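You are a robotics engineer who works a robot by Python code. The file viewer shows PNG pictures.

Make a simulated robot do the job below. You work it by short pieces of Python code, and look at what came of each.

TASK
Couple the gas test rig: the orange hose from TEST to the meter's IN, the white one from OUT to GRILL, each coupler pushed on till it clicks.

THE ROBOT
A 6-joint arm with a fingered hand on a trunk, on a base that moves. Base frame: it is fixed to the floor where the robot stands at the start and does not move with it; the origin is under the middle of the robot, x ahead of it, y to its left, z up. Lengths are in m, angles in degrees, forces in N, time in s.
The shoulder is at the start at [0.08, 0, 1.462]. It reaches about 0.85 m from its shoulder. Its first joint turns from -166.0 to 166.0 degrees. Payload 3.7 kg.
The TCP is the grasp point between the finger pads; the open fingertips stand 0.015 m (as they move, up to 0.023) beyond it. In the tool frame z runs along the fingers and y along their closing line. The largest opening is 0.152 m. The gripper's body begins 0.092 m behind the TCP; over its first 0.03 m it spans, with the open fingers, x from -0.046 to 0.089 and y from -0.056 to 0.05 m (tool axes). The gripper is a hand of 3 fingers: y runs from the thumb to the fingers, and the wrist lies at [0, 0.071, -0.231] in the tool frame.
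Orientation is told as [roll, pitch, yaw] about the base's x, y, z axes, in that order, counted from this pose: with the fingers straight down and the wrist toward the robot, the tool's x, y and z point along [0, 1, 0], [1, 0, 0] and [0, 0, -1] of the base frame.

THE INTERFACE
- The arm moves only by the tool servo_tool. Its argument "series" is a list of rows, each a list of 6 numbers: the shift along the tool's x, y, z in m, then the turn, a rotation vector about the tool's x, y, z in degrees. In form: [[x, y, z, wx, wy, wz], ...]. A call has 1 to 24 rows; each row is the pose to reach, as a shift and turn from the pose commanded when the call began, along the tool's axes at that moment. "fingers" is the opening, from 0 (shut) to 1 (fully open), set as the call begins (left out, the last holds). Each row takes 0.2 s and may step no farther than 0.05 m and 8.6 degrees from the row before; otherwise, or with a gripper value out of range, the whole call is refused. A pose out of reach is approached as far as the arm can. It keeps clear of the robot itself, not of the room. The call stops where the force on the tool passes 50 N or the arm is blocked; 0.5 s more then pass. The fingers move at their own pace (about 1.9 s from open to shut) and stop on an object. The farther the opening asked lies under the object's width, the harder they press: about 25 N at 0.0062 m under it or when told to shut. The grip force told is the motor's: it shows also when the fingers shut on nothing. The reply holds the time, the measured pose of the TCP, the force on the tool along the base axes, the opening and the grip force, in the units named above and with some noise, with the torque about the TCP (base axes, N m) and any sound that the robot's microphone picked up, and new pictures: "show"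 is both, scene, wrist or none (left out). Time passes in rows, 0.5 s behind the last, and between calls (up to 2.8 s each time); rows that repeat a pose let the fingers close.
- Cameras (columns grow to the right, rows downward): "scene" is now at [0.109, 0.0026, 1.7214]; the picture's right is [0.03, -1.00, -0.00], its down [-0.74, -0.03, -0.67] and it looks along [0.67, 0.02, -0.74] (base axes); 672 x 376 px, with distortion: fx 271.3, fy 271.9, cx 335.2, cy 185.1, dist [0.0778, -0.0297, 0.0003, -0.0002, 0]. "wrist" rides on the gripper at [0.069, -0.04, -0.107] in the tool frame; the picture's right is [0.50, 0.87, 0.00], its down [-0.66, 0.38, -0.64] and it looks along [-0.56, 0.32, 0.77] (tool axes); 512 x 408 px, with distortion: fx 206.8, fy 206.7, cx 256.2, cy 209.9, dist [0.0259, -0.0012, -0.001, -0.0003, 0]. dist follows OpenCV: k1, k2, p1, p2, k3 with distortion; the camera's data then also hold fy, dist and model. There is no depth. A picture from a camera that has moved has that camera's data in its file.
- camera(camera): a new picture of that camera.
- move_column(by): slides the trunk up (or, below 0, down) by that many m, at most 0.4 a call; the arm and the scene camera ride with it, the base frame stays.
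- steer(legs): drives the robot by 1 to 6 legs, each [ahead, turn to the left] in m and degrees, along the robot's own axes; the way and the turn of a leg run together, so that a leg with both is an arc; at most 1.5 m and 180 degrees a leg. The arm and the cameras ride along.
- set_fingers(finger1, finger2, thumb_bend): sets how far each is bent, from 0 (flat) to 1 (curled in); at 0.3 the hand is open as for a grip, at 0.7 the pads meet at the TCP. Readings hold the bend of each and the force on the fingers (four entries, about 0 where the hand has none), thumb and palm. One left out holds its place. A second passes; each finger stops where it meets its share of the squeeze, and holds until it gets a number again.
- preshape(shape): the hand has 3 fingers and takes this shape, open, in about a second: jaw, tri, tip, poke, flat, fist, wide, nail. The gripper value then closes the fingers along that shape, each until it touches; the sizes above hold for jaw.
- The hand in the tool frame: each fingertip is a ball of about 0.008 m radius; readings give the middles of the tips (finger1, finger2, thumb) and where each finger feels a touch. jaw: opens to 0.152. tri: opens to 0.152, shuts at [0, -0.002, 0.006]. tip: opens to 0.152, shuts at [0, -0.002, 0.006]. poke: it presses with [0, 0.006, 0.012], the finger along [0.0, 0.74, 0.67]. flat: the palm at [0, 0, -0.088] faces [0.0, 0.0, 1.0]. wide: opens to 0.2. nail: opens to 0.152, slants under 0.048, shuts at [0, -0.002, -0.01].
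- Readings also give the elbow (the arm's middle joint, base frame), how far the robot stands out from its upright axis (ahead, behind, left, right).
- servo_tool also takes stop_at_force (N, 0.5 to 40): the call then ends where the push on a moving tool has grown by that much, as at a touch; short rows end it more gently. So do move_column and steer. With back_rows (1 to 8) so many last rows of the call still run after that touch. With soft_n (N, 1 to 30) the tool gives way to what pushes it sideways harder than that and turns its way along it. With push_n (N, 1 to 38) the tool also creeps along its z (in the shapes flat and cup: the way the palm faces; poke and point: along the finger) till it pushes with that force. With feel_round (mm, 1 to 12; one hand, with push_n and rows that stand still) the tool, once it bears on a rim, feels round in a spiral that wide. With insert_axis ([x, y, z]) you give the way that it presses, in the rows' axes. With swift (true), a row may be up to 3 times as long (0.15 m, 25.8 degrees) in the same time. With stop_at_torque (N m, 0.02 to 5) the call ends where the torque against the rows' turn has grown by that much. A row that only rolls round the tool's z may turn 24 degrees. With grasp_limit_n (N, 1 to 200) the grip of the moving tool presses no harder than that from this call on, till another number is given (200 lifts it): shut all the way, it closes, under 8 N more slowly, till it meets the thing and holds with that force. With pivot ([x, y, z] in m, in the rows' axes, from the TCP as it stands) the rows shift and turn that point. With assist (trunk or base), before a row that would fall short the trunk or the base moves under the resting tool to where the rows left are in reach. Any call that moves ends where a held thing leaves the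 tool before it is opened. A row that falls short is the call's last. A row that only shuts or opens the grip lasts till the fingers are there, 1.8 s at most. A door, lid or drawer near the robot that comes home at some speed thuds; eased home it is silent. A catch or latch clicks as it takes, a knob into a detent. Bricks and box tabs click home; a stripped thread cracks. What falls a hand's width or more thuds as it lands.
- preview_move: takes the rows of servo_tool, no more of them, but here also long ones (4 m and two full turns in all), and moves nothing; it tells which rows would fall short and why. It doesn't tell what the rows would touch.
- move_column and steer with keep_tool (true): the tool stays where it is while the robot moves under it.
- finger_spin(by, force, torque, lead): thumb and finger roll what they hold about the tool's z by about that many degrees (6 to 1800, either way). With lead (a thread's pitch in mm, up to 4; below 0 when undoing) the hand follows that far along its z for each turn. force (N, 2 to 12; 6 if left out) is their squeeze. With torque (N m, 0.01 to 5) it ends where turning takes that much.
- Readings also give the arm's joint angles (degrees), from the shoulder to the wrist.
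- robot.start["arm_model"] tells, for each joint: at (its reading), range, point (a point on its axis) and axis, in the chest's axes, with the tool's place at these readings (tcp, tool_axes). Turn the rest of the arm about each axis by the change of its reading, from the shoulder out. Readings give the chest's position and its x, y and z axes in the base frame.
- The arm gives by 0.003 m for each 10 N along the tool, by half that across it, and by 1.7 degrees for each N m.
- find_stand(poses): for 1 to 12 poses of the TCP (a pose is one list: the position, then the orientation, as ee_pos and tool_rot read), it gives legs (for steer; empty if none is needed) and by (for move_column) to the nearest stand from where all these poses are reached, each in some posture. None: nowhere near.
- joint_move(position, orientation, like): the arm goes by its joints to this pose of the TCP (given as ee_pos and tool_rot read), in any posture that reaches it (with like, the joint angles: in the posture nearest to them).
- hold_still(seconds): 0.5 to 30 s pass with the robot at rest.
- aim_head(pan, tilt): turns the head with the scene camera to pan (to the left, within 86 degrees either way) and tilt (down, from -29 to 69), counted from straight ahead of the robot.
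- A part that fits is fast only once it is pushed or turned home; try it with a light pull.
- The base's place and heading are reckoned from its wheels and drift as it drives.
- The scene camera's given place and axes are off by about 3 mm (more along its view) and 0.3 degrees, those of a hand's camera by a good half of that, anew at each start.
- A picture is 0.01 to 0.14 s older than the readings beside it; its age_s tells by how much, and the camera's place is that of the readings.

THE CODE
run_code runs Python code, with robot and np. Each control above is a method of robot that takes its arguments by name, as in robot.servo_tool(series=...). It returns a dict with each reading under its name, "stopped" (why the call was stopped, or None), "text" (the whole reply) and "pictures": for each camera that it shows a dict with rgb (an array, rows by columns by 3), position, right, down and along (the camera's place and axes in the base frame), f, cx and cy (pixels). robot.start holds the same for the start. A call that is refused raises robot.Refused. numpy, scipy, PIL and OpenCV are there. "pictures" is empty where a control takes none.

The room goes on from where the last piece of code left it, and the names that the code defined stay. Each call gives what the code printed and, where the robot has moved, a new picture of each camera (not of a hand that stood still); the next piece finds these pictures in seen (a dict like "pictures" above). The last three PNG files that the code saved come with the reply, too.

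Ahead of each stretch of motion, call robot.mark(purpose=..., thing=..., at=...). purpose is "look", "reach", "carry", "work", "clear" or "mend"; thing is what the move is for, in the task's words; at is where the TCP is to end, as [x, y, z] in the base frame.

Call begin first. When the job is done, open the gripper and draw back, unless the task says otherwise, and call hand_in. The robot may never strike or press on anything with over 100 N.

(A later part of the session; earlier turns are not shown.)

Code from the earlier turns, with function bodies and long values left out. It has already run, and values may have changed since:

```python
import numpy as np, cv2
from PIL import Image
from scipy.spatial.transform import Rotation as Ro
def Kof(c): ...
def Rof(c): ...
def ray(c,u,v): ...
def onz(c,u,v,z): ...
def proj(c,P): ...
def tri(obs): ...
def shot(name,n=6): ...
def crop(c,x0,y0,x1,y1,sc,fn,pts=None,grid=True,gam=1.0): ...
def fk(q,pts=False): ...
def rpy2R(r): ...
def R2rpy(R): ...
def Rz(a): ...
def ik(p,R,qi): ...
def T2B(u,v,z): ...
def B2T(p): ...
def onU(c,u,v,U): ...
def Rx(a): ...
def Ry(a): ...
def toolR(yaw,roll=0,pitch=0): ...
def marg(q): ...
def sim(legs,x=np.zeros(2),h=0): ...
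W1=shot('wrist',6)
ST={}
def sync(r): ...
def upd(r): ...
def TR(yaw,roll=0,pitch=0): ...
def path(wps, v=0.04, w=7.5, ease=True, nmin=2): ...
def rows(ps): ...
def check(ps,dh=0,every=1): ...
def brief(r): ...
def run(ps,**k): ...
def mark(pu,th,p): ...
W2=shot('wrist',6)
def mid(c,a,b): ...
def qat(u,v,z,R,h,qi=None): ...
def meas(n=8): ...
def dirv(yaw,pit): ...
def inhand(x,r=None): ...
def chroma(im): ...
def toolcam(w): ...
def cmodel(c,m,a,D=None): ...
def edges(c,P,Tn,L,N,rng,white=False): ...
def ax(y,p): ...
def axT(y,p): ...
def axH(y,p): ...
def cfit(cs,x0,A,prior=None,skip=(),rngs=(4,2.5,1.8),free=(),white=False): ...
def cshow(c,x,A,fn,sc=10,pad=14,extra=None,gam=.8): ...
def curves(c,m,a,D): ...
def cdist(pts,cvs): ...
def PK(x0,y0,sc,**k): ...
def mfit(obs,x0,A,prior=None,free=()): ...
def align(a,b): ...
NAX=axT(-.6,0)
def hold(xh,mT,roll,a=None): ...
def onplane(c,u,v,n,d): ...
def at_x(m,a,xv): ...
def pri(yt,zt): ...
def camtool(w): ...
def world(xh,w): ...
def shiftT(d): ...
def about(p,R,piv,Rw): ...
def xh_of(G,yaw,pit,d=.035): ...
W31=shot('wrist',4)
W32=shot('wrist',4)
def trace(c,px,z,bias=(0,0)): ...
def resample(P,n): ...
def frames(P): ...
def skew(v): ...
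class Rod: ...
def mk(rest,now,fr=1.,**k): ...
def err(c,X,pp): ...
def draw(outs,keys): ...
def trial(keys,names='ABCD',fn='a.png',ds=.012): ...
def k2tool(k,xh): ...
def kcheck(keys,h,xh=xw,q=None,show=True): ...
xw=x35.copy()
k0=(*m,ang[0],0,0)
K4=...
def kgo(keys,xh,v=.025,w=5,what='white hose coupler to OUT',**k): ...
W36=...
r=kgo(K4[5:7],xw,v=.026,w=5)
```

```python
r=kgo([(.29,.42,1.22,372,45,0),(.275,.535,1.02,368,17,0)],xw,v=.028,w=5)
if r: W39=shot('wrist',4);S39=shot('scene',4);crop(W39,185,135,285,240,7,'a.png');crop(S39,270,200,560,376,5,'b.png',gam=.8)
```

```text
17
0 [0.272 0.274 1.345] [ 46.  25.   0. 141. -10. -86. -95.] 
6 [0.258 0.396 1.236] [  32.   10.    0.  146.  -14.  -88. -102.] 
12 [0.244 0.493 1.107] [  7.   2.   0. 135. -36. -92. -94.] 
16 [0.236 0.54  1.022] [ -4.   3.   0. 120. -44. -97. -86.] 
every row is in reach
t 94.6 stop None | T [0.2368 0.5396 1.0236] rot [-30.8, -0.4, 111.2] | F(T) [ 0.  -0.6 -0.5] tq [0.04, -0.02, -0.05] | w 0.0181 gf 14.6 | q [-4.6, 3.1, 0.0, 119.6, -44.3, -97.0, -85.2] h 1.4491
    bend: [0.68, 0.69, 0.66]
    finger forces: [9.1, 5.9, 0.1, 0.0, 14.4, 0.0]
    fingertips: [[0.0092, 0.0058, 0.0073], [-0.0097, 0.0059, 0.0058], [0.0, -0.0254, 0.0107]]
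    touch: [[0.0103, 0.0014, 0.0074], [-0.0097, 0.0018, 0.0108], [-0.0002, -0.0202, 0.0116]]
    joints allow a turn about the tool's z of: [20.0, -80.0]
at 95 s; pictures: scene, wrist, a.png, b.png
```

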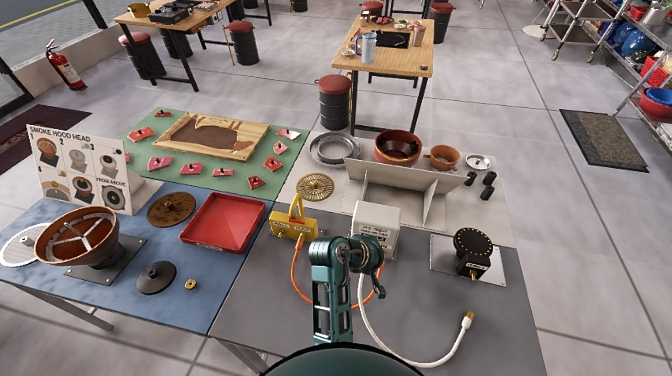

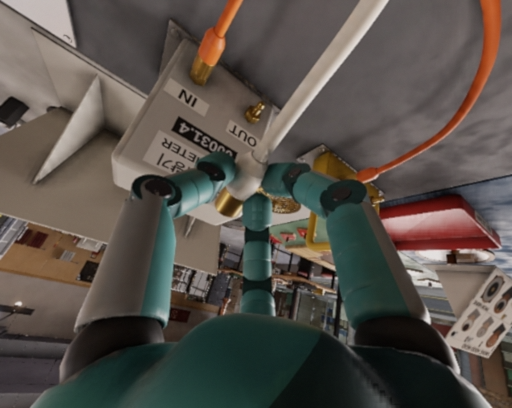

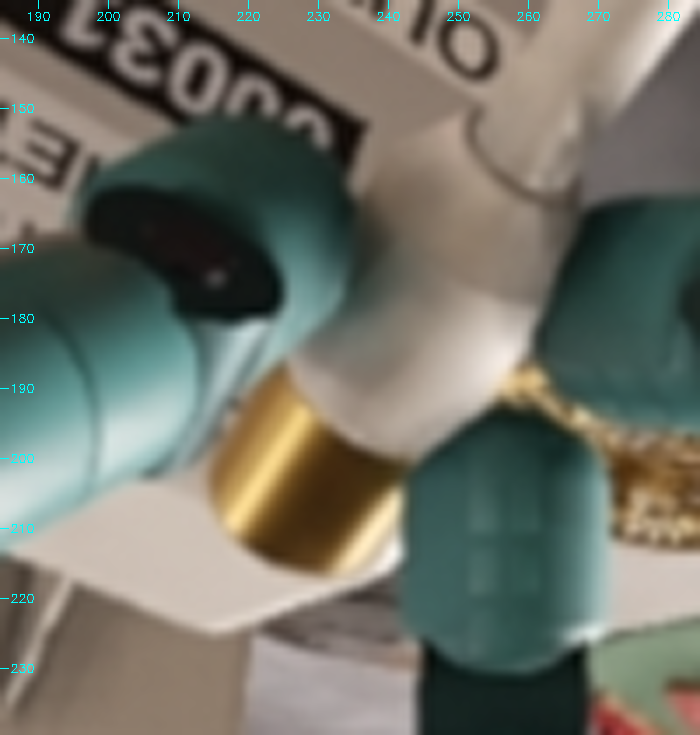

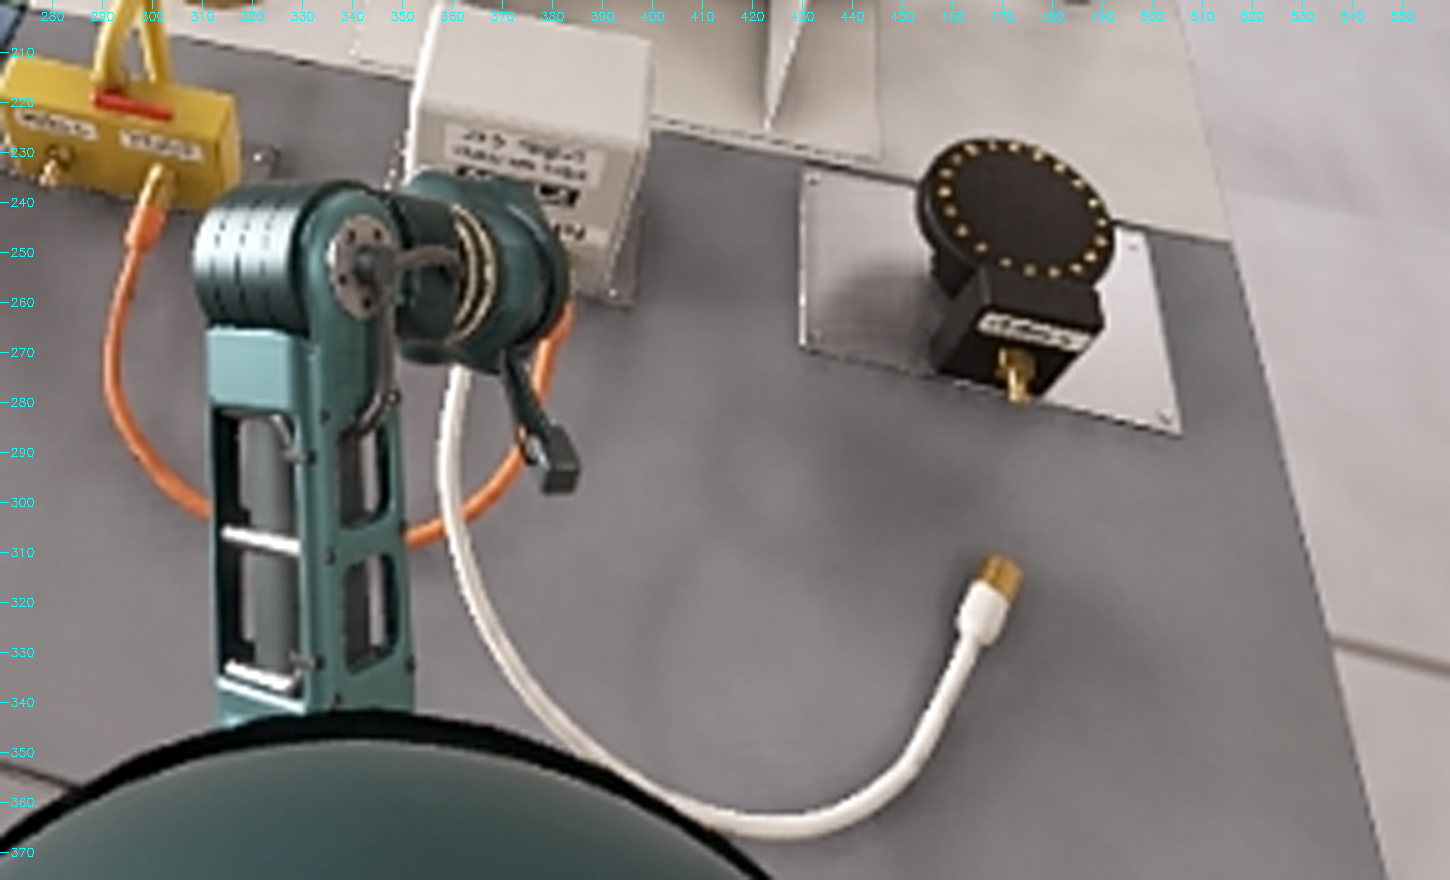

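```python
ST['p'],ST['R']=camtool(W39)
xw=np.r_[-.031,-.0097,.0198,1.7,-13.4]
p,R=hold(xw,(.294,.552,.853),0)
ps=path([(p,R)],v=.02,w=4);check(ps,every=4)
mark('carry','white hose coupler to OUT',p)
r=run(ps)
W40=shot('wrist',4);S40=shot('scene',4);crop(W40,185,135,285,250,10,'a.png',gam=.8);crop(S40,270,200,560,376,4,'b.png',gam=.8)
ims=[crop(W39,238,92,278,132,12,None,gam=.8),crop(W32,258,197,298,237,12,None,gam=.8),crop(W31,280,232,320,272,12,None,gam=.8)];Image.fromarray(np.hstack(ims)).save('c.png')
```

```text
0 [0.237 0.543 1.014] [ -5.   3.   0. 118. -44. -97. -84.] 
4 [0.248 0.553 0.944] [ -6.   8.   0.  99. -44. -96. -76.] 
8 [0.258 0.562 0.874] [ -6.  16.   0.  74. -42. -92. -67.] 
9 [0.26  0.563 0.865] [ -6.  18.   0.  70. -42. -91. -65.] 
t 96.9 stop None | T [0.2581 0.5611 0.865 ] rot [-13.4, -0.1, 103.0] | F(T) [-0.9 -0.6 -0.4] tq [-0.02, -0.01, -0.03] | w 0.0181 gf 15.1 | q [-6.0, 17.3, 0.0, 70.7, -41.7, -91.0, -65.7] h 1.4491
    bend: [0.68, 0.68, 0.66]
    finger forces: [8.5, 6.6, 0.0, 0.0, 14.7, 0.0]
    fingertips: [[0.0092, 0.0058, 0.0073], [-0.0097, 0.0059, 0.0058], [0.0, -0.0254, 0.0107]]
    touch: [[0.01, -0.0004, 0.0081], [-0.0094, 0.001, 0.0119], [0.0002, -0.0201, 0.0109]]
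    joints allow a turn about the tool's z of: [250.0, -90.0]
at 97 s; pictures: scene, wrist, a.png, b.png, c.png
```

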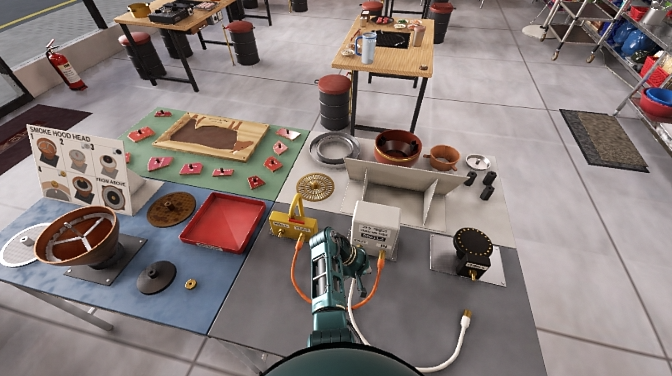

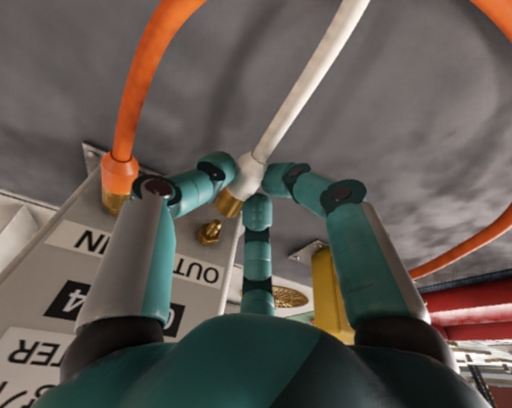

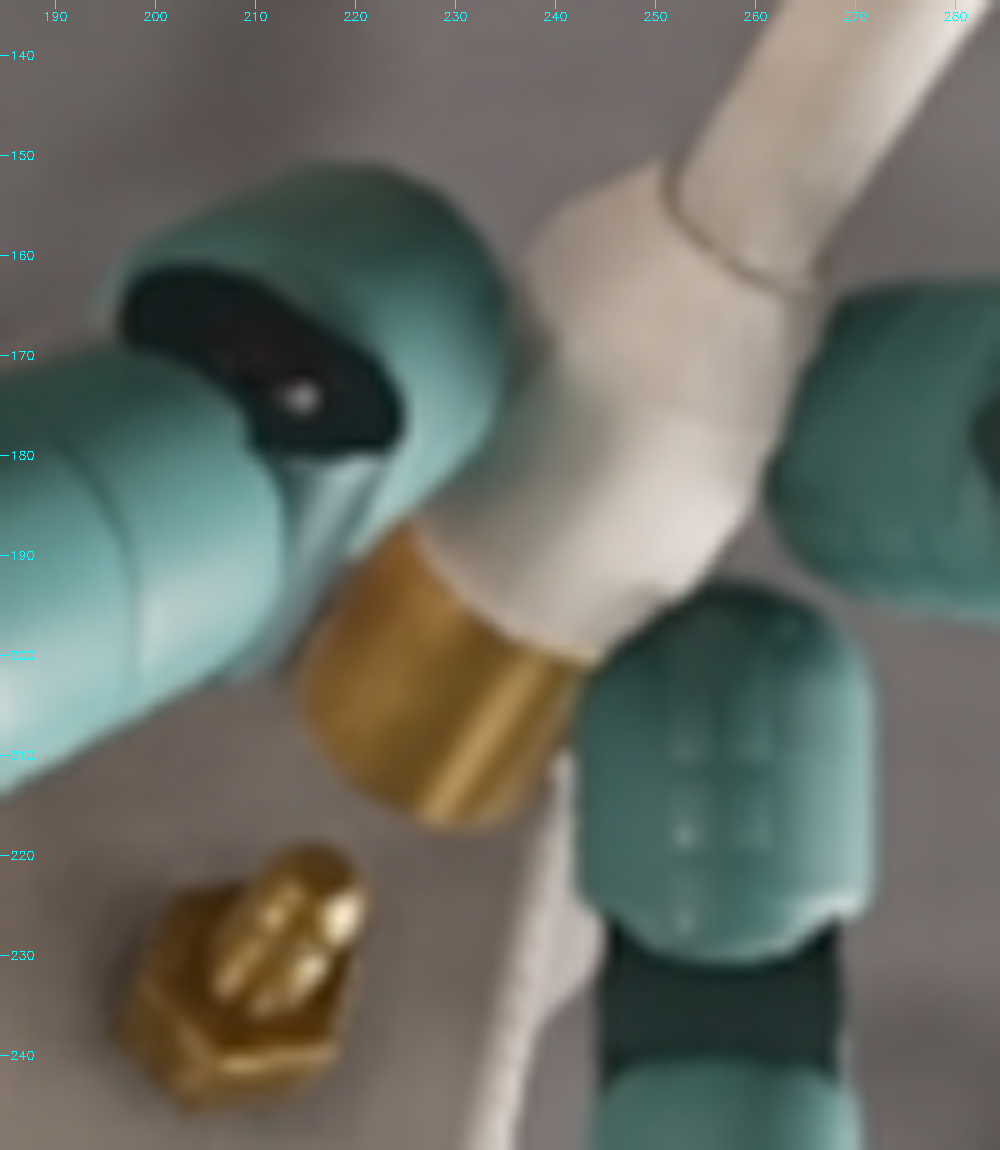

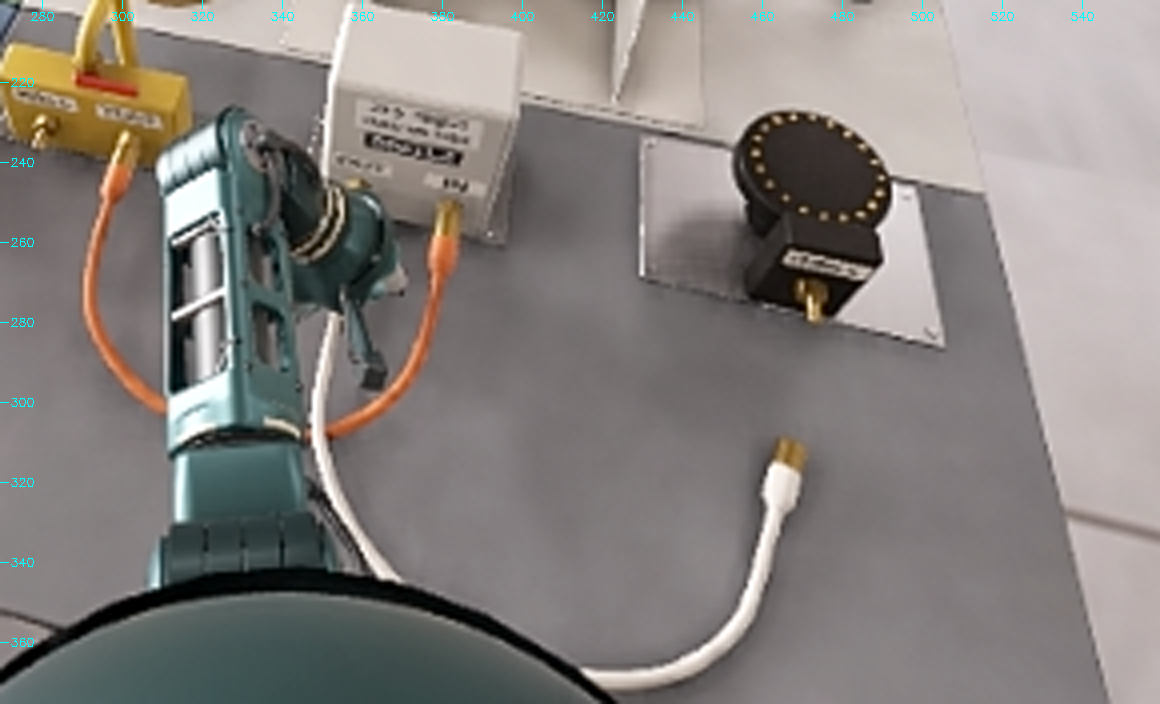

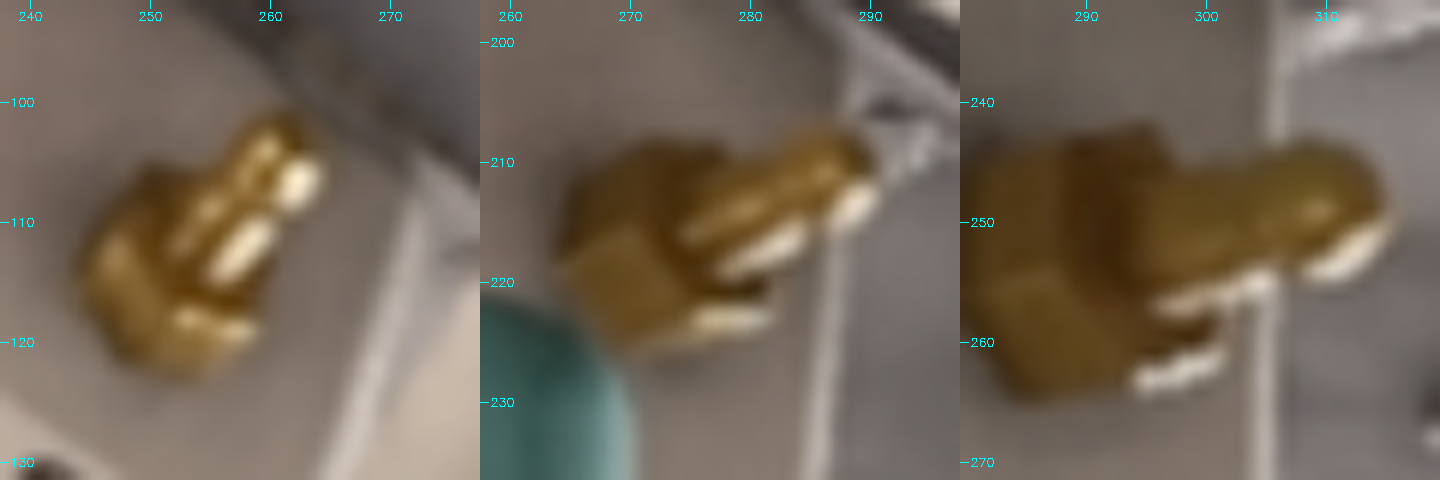

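```python
k40=PK(185,135,10,m=[(303,690),(322,750),(375,803),(440,828),(505,818)],j=[(412,530),(440,575),(490,625),(545,655),(595,662)],r=[(668,180),(680,220),(725,262),(780,290),(810,292)],b=[(745,520),(705,570),(650,620),(535,240)],s=[(375,550),(335,615),(308,660),(560,745),(535,785)])
x40=mfit([(toolcam(W40),k40)],xw,axH);print(world(x40,W40))
x40=mfit([(toolcam(W40),k40)],xw,axH,prior=pri(-.010,.0125));print(world(x40,W40))
p,e=tri([(W39,259.7,105.3),(W32,286,211.7),(W31,308.7,249),(W40,215,224.7),(W2,342.8,302.6)]);print(B2T(p),e)
print([B2T(onplane(W40,215,224.7,NAX,NAX@T2B(U,.55,.85))) for U in(.32,.322,.324)])
```

```text
mouth [-0.0325 -0.0086  0.0209] yaw 1.5 pitch -8.8 [] rms 0.46
(array([0.2943, 0.5512, 0.8527]), array([-0.5595,  4.5334]))
mouth [-0.0302 -0.0091  0.0187] yaw 1.9 pitch -10.7 [] rms 0.56
(array([0.2915, 0.5508, 0.8543]), array([-0.1067,  2.5476]))
[0.324  0.5518 0.853 ] [0.0009 0.0007 0.0007 0.0008 0.0016]
[array([0.32  , 0.5505, 0.8563]), array([0.322 , 0.5508, 0.855 ]), array([0.324 , 0.5512, 0.8538])]
at 97 s; pictures: none, as the robot has not moved
```

```python
x40=np.r_[-.0313,-.0089,.0198,1.7,-10]
m,ang=world(x40,W40);print(m,ang)
ST['p'],ST['R']=camtool(W40)
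Rw=Ro.from_rotvec(np.radians(2.0)*shiftT([0,1,0])).as_matrix()
p,R=about(ST['p'],ST['R'],T2B(*m),Rw);p1=p+shiftT(np.array([.312,.5515,.8534])-m);p2=p1+NAX*.018
ps=[(ST['p']+(p1-ST['p'])*k/4,R) for k in range(1,5)]+[(p1+(p2-p1)*k/4,R) for k in range(1,5)]
mark('work','white hose coupler onto OUT',p2)
r=run(ps,stop_at_force=6)
W41=shot('wrist',4);crop(W41,185,135,285,250,9,'a.png',gam=.8);print(world(x40,W41))
```

```text
[0.2929 0.5509 0.8535] [-0.3283  3.2896]
t 99.0 stop None | T [0.2934 0.5632 0.8668] rot [-10.7, -0.2, 102.9] | F(T) [-3.  -0.8 -1.4] tq [-0.02, 0.03, -0.05] | w 0.0182 gf 14.6 | q [-4.3, 26.8, 0.0, 55.8, -40.9, -87.6, -65.0] h 1.4491
    bend: [0.68, 0.69, 0.66]
    finger forces: [8.4, 6.4, 0.0, 0.0, 15.1, 0.0]
    fingertips: [[0.0092, 0.0058, 0.0073], [-0.0097, 0.0059, 0.0058], [0.0, -0.0254, 0.0107]]
    touch: [[0.0102, -0.0001, 0.008], [-0.0096, 0.0016, 0.0116], [0.0006, -0.0196, 0.0105]]
    joints allow a turn about the tool's z of: [250.0, -90.0]
(array([0.3295, 0.5529, 0.852 ]), array([-0.3632,  0.7745]))
at 99 s; pictures: scene, wrist, a.png
```

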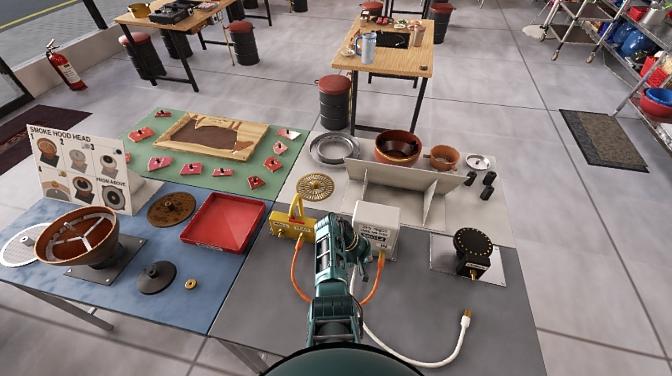

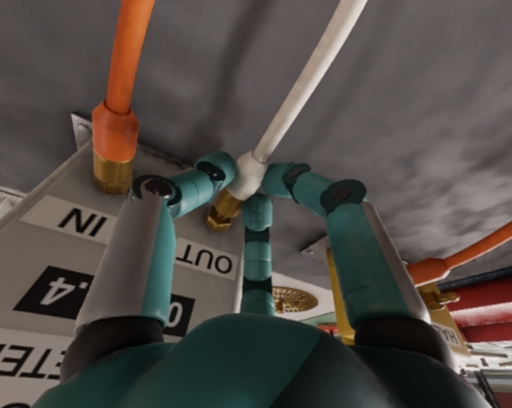

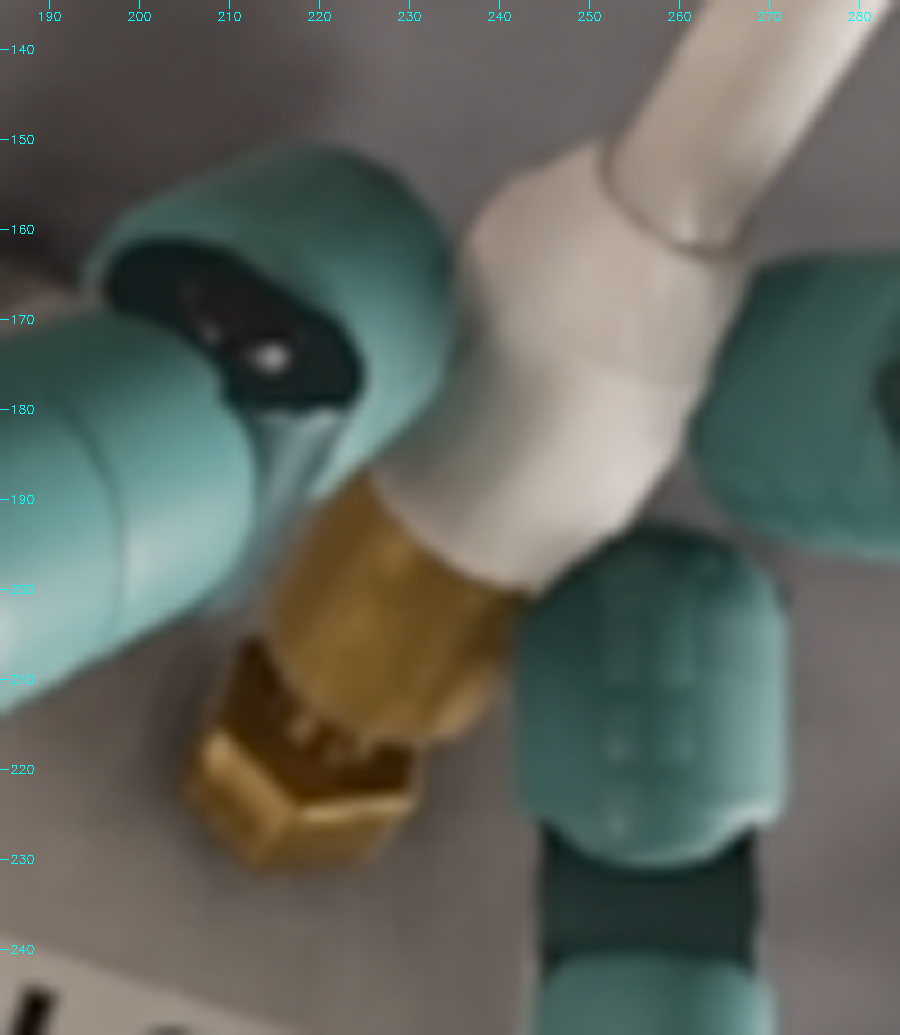

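```python
mark('work','white hose coupler onto OUT',ST['p']+NAX*.011)
r=robot.set_fingers(finger1=.69,finger2=.69,thumb_bend=.75);upd(r);brief(r)
W42=shot('wrist',4);crop(W42,185,135,285,250,9,'a.png',gam=.8)
```

```text
t 100.0 stop None | T [0.2939 0.5621 0.8656] rot [-10.9, -0.2, 102.9] | F(T) [-2.8 -1.  -1.6] tq [-0.01, -0.01, -0.06] | w 0.0171 gf 24.1 | q [-4.2, 26.8, 0.0, 55.9, -40.9, -87.5, -64.9] h 1.4491
    mean force: [-2.44, -1.27, 0.06]
    bend: [0.67, 0.68, 0.66]
    finger forces: [13.8, 10.5, 0.0, 0.0, 23.5, 0.0]
    fingertips: [[0.0098, 0.0063, 0.0083], [-0.0091, 0.0062, 0.0071], [-0.0006, -0.0237, 0.011]]
    touch: [[0.0096, 0.0005, 0.0088], [-0.0096, 0.0011, 0.0118], [0.0004, -0.0193, 0.0105]]
at 100 s; pictures: scene, wrist, a.png
```

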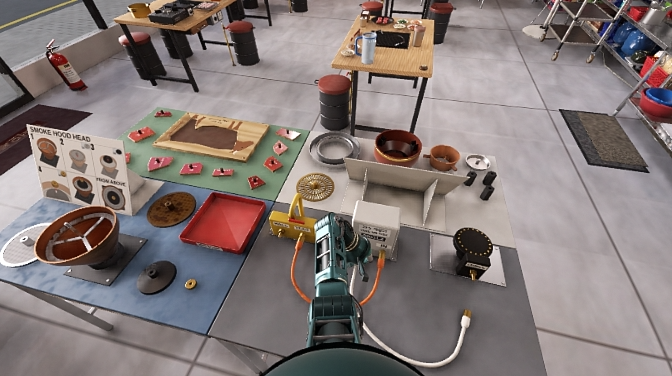

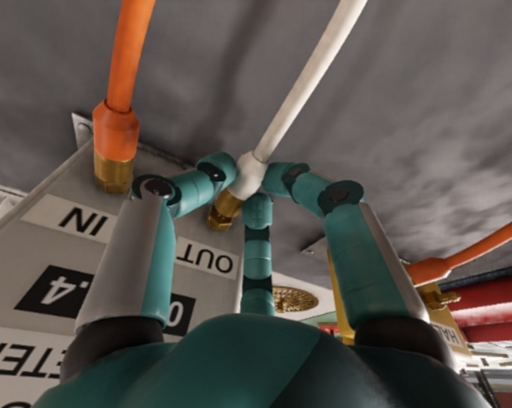

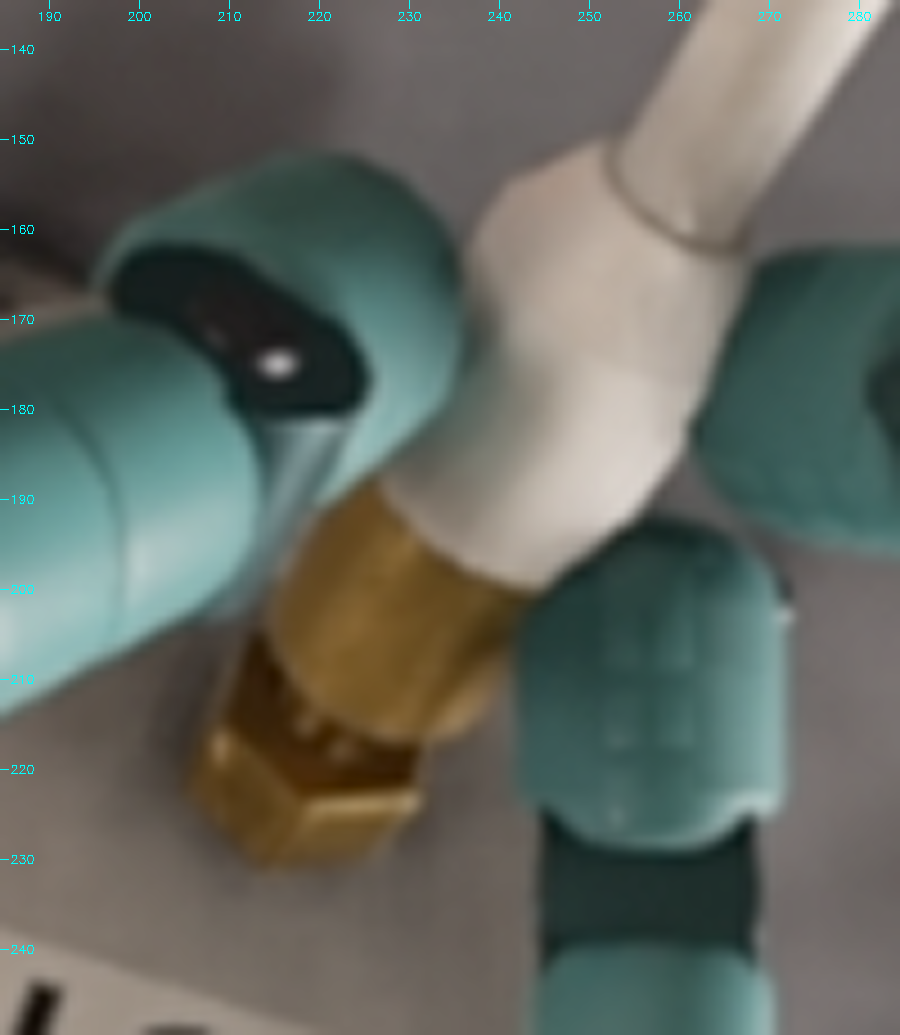

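```python
ia=[float(v) for v in ST['R'].T@NAX]
p0=ST['p']+shiftT([0,-.0005,0])
r=run([(p0,ST['R'])]*8,push_n=28,insert_axis=ia)
W43=shot('wrist',4);crop(W43,185,135,285,250,9,'a.png',gam=.8);print(world(x40,W43))
```

```text
t 102.0 stop None | T [0.3085 0.5617 0.8674] rot [-9.5, 0.0, 102.8] | F(T) [-26.6   4.2   7.8] tq [-0.1, 0.17, -0.16] | w 0.0176 gf 27.7 | q [-3.5, 33.4, 0.0, 43.6, -40.9, -84.1, -62.9] h 1.4495
    mean force: [-18.11, -2.22, 4.37]
    bend: [0.68, 0.68, 0.66]
    finger forces: [6.7, 23.0, 0.0, 0.1, 26.2, 0.0]
    fingertips: [[0.0114, 0.0061, 0.0061], [-0.0099, 0.0051, 0.007], [-0.0003, -0.0244, 0.0104]]
    touch: [[0.0109, 0.0005, 0.007], [-0.0091, 0.0019, 0.0128], [0.0, -0.02, 0.0107]]
    joints allow a turn about the tool's z of: [20.0, -90.0]
    heard: snap
(array([0.3424, 0.5527, 0.8514]), array([-0.4678, -0.478 ]))
at 102 s; pictures: scene, wrist, a.png
```

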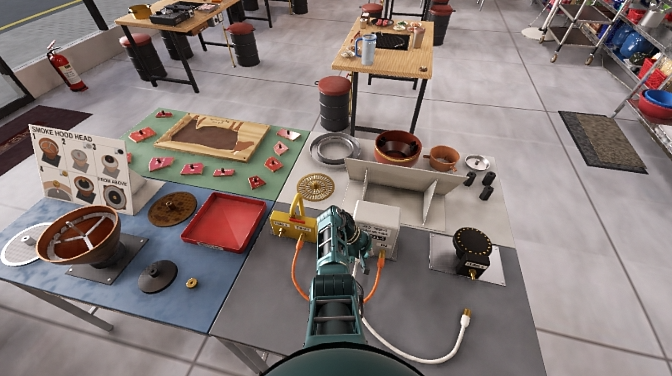

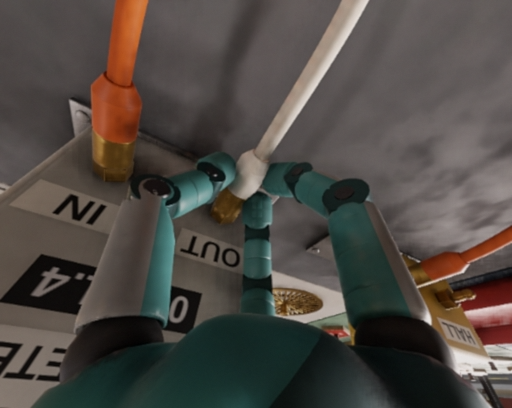

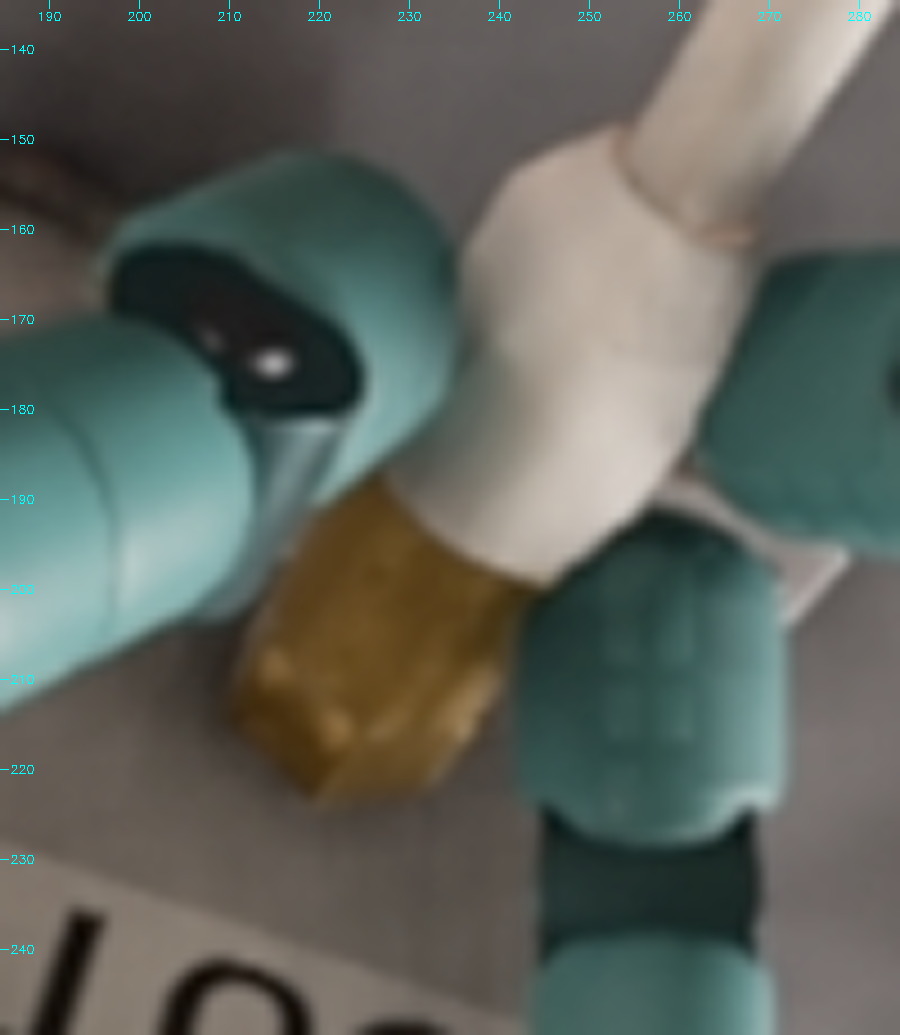

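```python
p0=ST['p'].copy()
mark('work','white hose coupler on OUT, light pull',p0-NAX*.003)
r=run([(p0-NAX*.0046*k,ST['R']) for k in range(1,6)])
W44=shot('wrist',4);S44=shot('scene',6);crop(W44,185,135,285,250,6,'a.png',gam=.8);crop(S44,420,250,520,376,8,'b.png',gam=.9)
```

```text
t 103.5 stop None | T [0.3059 0.5618 0.8667] rot [-11.6, -0.2, 102.9] | F(T) [ 5.4 -1.8  0.6] tq [0.05, -0.08, 0.01] | w 0.0173 gf 20.9 | q [-3.9, 28.5, 0.0, 53.1, -41.1, -86.1, -64.1] h 1.4508
    bend: [0.67, 0.67, 0.66]
    finger forces: [11.3, 9.3, 0.1, 0.0, 21.2, 0.0]
    fingertips: [[0.0111, 0.0062, 0.0069], [-0.0112, 0.0064, 0.0083], [-0.0003, -0.0244, 0.0104]]
    touch: [[0.0102, 0.0011, 0.0077], [-0.0117, 0.001, 0.0128], [0.0007, -0.0189, 0.0111]]
    joints allow a turn about the tool's z of: [110.0, -90.0]
at 103 s; pictures: scene, wrist, a.png, b.png
```

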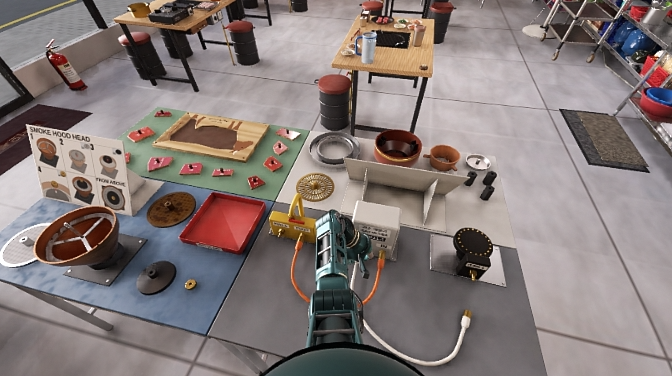

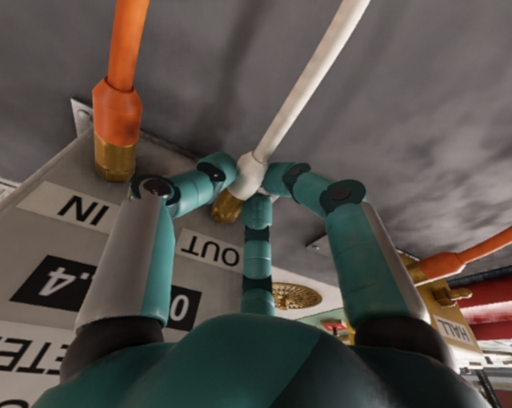

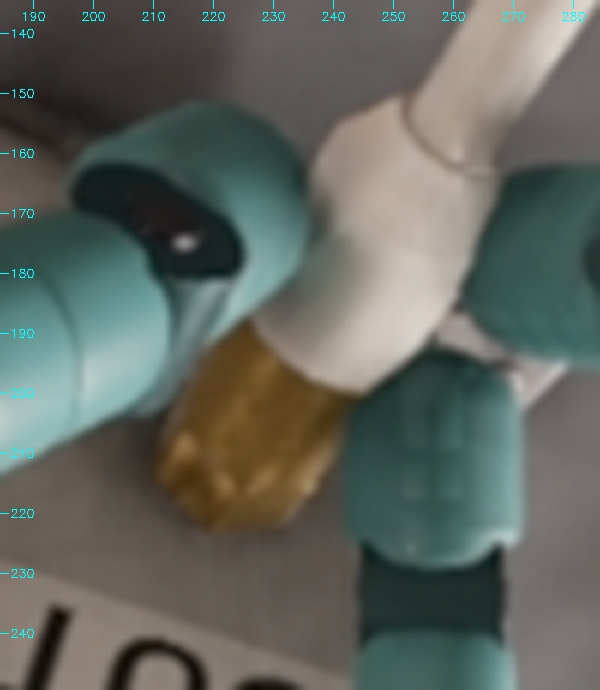

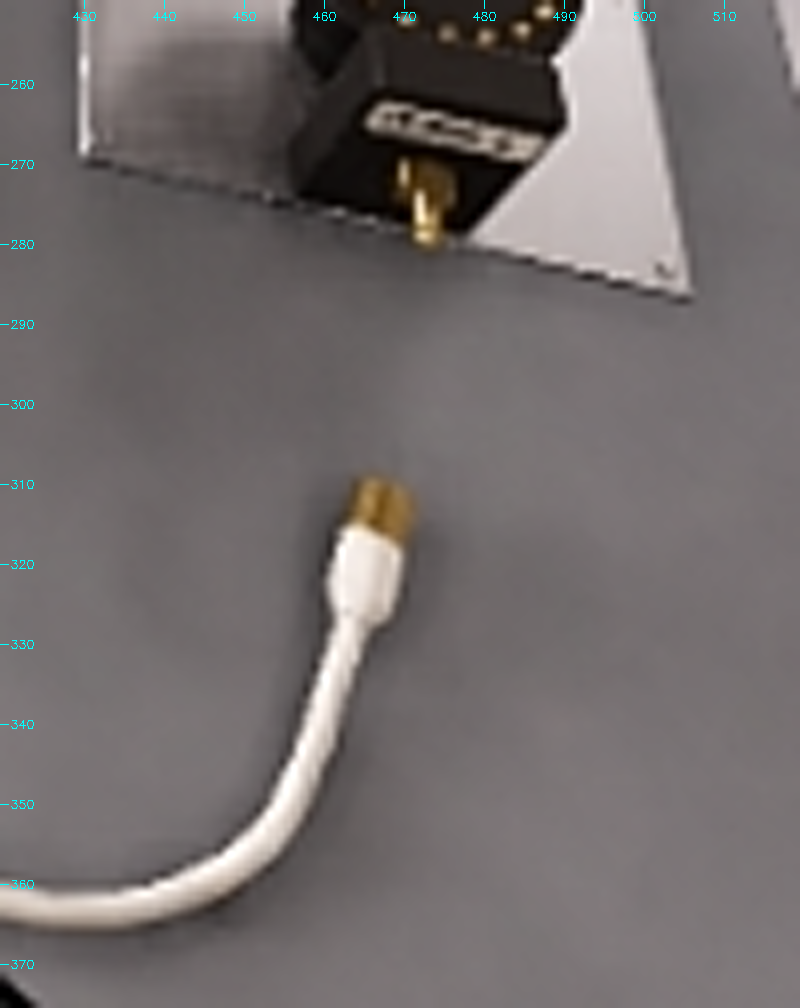

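```python
bias=B2T(onz(S44,430,269,.801))-np.array([.3487,.3004,.801]);print('bias',bias)
a_=B2T(onz(S44,467.7,309.8,.811))-bias;b_=B2T(onz(S44,463.7,327.5,.811))-bias;hd=np.degrees(np.arctan2(*(a_-b_)[1::-1]));print(a_,b_,hd)
print('grill tip',B2T(onz(S44,472.8,280.3,.852))-bias,B2T(tri([(W1,203,289.5),(W36,470,136)])[0]))
crop(W36,455,100,512,150,14,'a.png')
xw=np.r_[-.031,-.0175,.017,0,-14]
for h in(1.449,1.40,1.36,1.32):
    o=[]
    for k,xh in[((a_[0],a_[1],.811,hd,0,0),xw),((a_[0],a_[1],.86,hd,0,0),xw)]+[((.362,.181,.852,0,0,ro),x40) for ro in(0,-10)]:
        p,R=k2tool(k,xh);q,e=qat(*B2T(p),R,h,[30,30,0,50,-35,-70,-100]);o.append('q4 %.0f q6 %.0f %s'%(q[3],q[5],'ERR%.3f'%e if e>1e-3 else ''))
    print(h,o)
```

```text
bias [0.0039 0.0006 0.    ]
[0.2357 0.1926 0.811 ] [0.1809 0.2091 0.811 ] -16.841918173898765
grill tip [0.315  0.1831 0.852 ] [0.3108 0.1917 0.8568]
1.449 ['q4 51 q6 -58 ', 'q4 68 q6 -68 ', 'q4 13 q6 -41 ERR0.023', 'q4 13 q6 -44 ERR0.020']
1.4 ['q4 68 q6 -68 ', 'q4 80 q6 -77 ', 'q4 13 q6 -47 ERR0.002', 'q4 26 q6 -53 ']
1.36 ['q4 78 q6 -75 ', 'q4 87 q6 -83 ', 'q4 40 q6 -62 ', 'q4 46 q6 -63 ']
1.32 ['q4 86 q6 -82 ', 'q4 94 q6 -90 ', 'q4 52 q6 -71 ', 'q4 57 q6 -70 ']
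at 103 s; pictures: a.png
```

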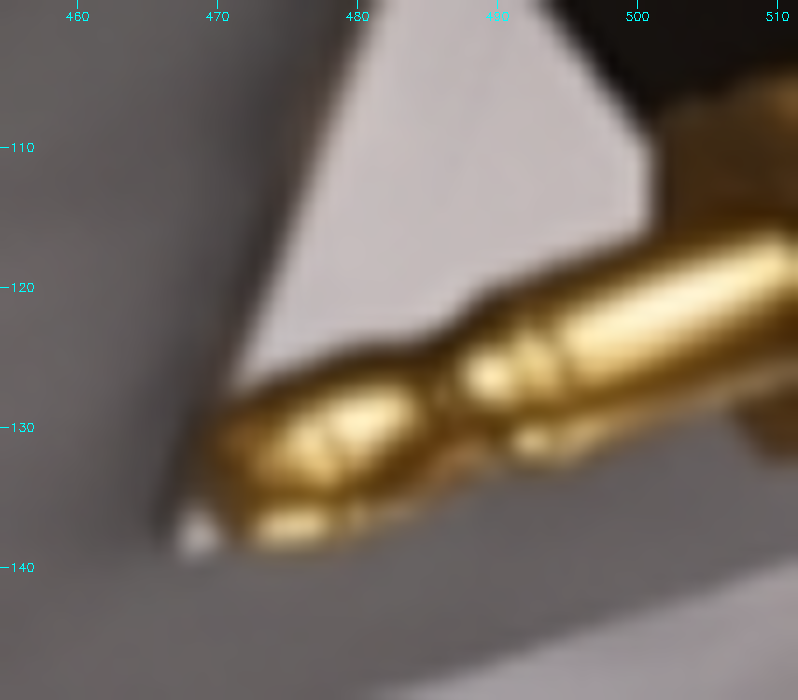

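```python
R=ST['R'];p0=ST['p']+R@np.array([0,.005,-.003]);p1=p0+R@np.array([.008,0,-.05])
g,Rg=k2tool((a_[0],a_[1],.811,hd,0,0),xw);pg=g-Rg@np.array([0,0,.032])
mark('clear','white hose coupler on OUT',p1)
r=robot.set_fingers(thumb_bend=.52);upd(r);brief(r)
if r['bend'][2]<.56:
    ps=[(p0,R)];sv=dict(ST);ST['p']=p0;ps+=path([(p1,R),(T2B(.25,.45,.945),TR(85,0,-13)),(pg+[0,0,.09],Rg)],v=.04,w=6);ST.update(sv);check(ps,every=4)
    pv=robot.preview_move(series=rows(ps))['text'];print(pv)
    if pv.startswith('every row'):
        mark('reach','white hose, second coupler',pg)
        r=run(ps)
        W45=shot('wrist',4);S45=shot('scene',4)
        crop(W45,150,60,350,300,5,'a.png',gam=.8);crop(S45,270,200,560,376,4,'b.png',gam=.8)
```

```text
t 104.8 stop None | T [0.3027 0.5631 0.8667] rot [-11.1, -0.2, 102.9] | F(T) [-0.9  2.3  2.2] tq [0.03, 0.0, 0.01] | w 0.0382 gf 1.9 | q [-4.0, 28.2, 0.0, 53.5, -41.0, -86.4, -64.3] h 1.4491
    mean force: [1.07, 2.17, 1.0]
    bend: [0.66, 0.69, 0.52]
    finger forces: [0.0, 3.0, 0.0, 0.1, 0.0, 0.0]
    fingertips: [[0.0131, 0.0064, 0.0085], [-0.0093, 0.0052, 0.0059], [-0.0001, -0.0441, 0.0079]]
    touch: [-, [-0.0091, -0.0008, 0.0106], -]
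0 [0.285 0.567 0.87 ] [ -5.  26.   0.  59. -41. -91. -67.] 
4 [0.259 0.5   0.941] [   3.   16.    0.   89.  -42. -101.  -83.] 
8 [0.23  0.348 0.945] [ 25.  13.   0.  94. -39. -91. -95.] 
12 [0.201 0.221 0.941] [  43.   18.    0.   86.  -35.  -81. -102.] 
every row is in reach
fingertips at the last pose, as now bent (base frame): [[0.798, 0.029, 0.924], [0.819, 0.026, 0.932], [0.809, -0.023, 0.928]]
t 107.9 stop None | T [0.2134 0.2215 0.9347] rot [-15.5, -0.5, 88.1] | F(T) [-0.5  0.2 -0.5] tq [0.0, -0.01, 0.02] | w 0.0336 gf 0.0 | q [42.8, 18.4, 0.0, 83.7, -35.0, -78.7, -99.4] h 1.4508
    bend: [0.69, 0.69, 0.52]
    finger forces: [0.0, 0.0, 0.1, 0.0, 0.0, 0.1]
    fingertips: [[0.0086, 0.0054, 0.0072], [-0.0093, 0.0052, 0.0059], [-0.0001, -0.0425, 0.0063]]
    joints allow a turn about the tool's z of: [80.0, -60.0]
at 108 s; pictures: scene, wrist, a.png, b.png
```

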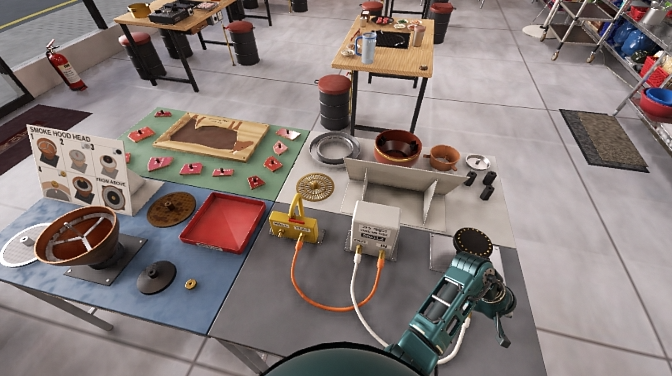

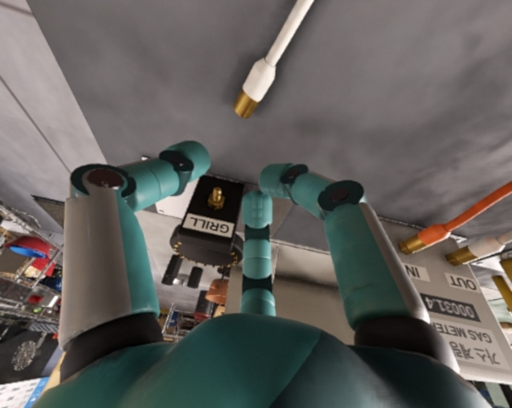

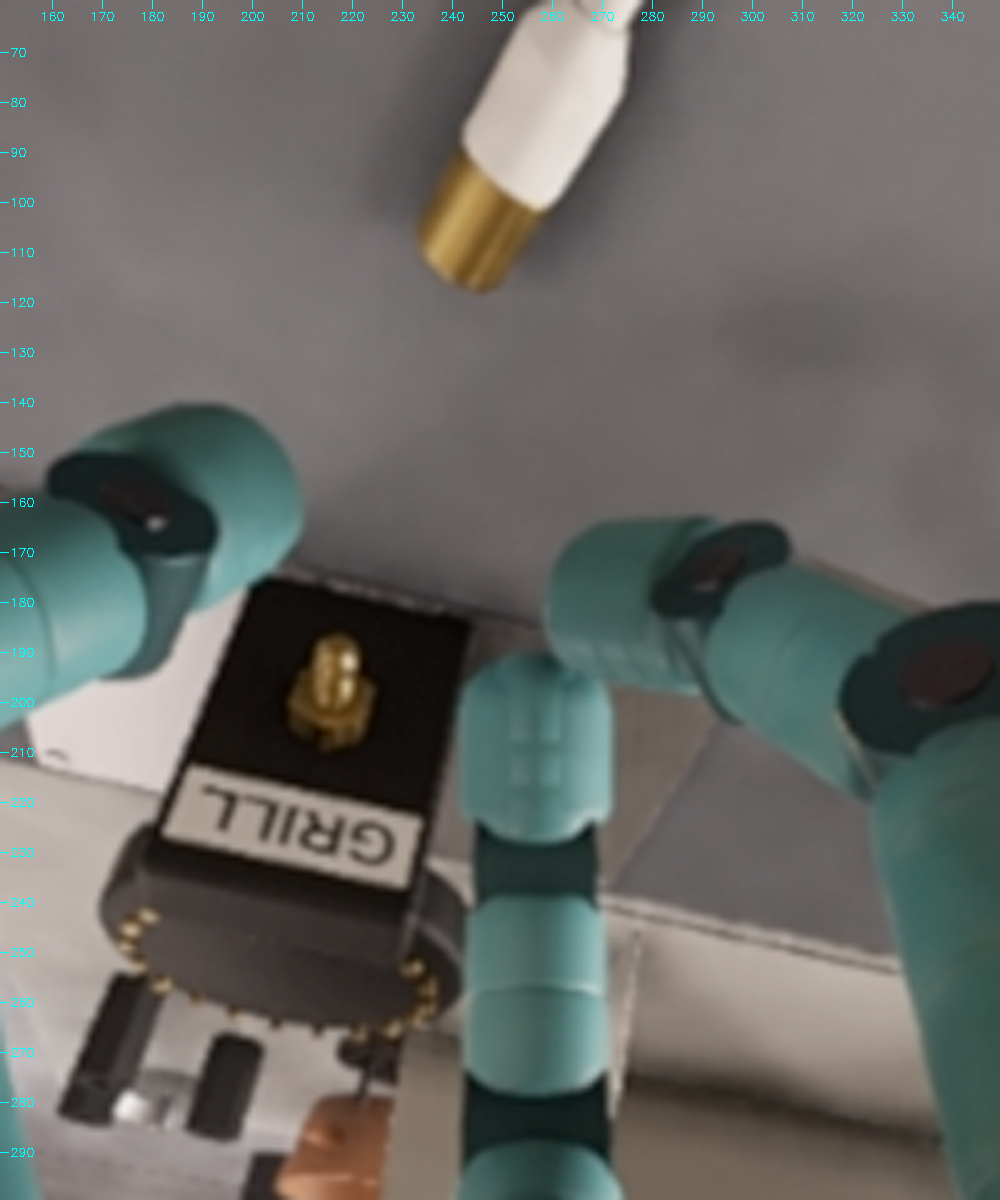

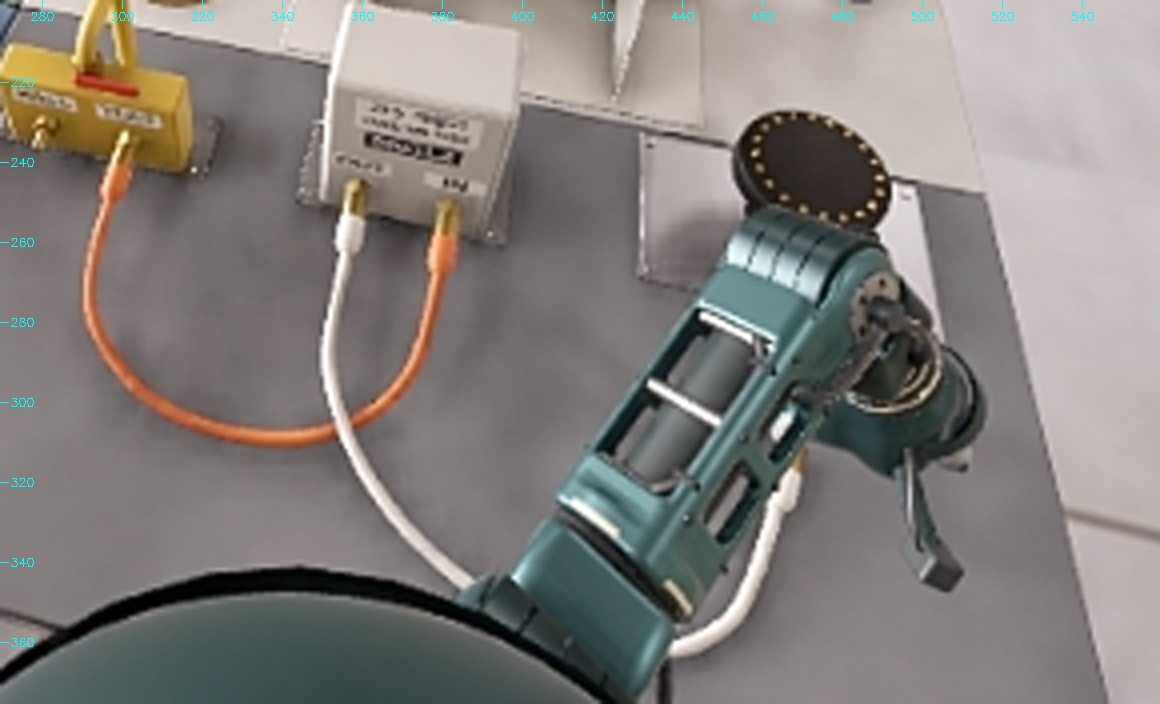

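```python
mark('reach','white hose, second coupler',np.array(ST['r']['ee_pos'])-[0,0,.08])
r=robot.move_column(by=-.08);sync(r);brief(r)
W46=shot('wrist',4);crop(W46,195,90,305,205,9,'a.png');crop(W45,222,45,292,130,12,'b.png')
ims=[crop(W45,197,178,237,218,12,None,gam=.8)];uv=proj(W46,T2B(.325,.183,.852))[0].astype(int);print(uv);ims.append(crop(W46,uv[0]-20,uv[1]-20,uv[0]+20,uv[1]+20,12,None,gam=.8));Image.fromarray(np.hstack(ims)).save('c.png')
```

```text
t 109.4 stop None | T [0.2145 0.2222 0.8554] rot [-15.5, -0.7, 88.2] | F(T) [-0.3 -0.2  0.5] tq [0.0, 0.02, -0.03] | w 0.0336 gf 0.0 | q [42.8, 18.4, 0.0, 83.7, -34.9, -78.7, -99.4] h 1.371
    bend: [0.69, 0.69, 0.52]
    finger forces: [0.0, 0.1, 0.0, 0.0, 0.0, 0.1]
    fingertips: [[0.0086, 0.0054, 0.0072], [-0.0093, 0.0052, 0.0059], [-0.0001, -0.0425, 0.0063]]
[198 250]
at 109 s; pictures: scene, wrist, a.png, b.png, c.png
```

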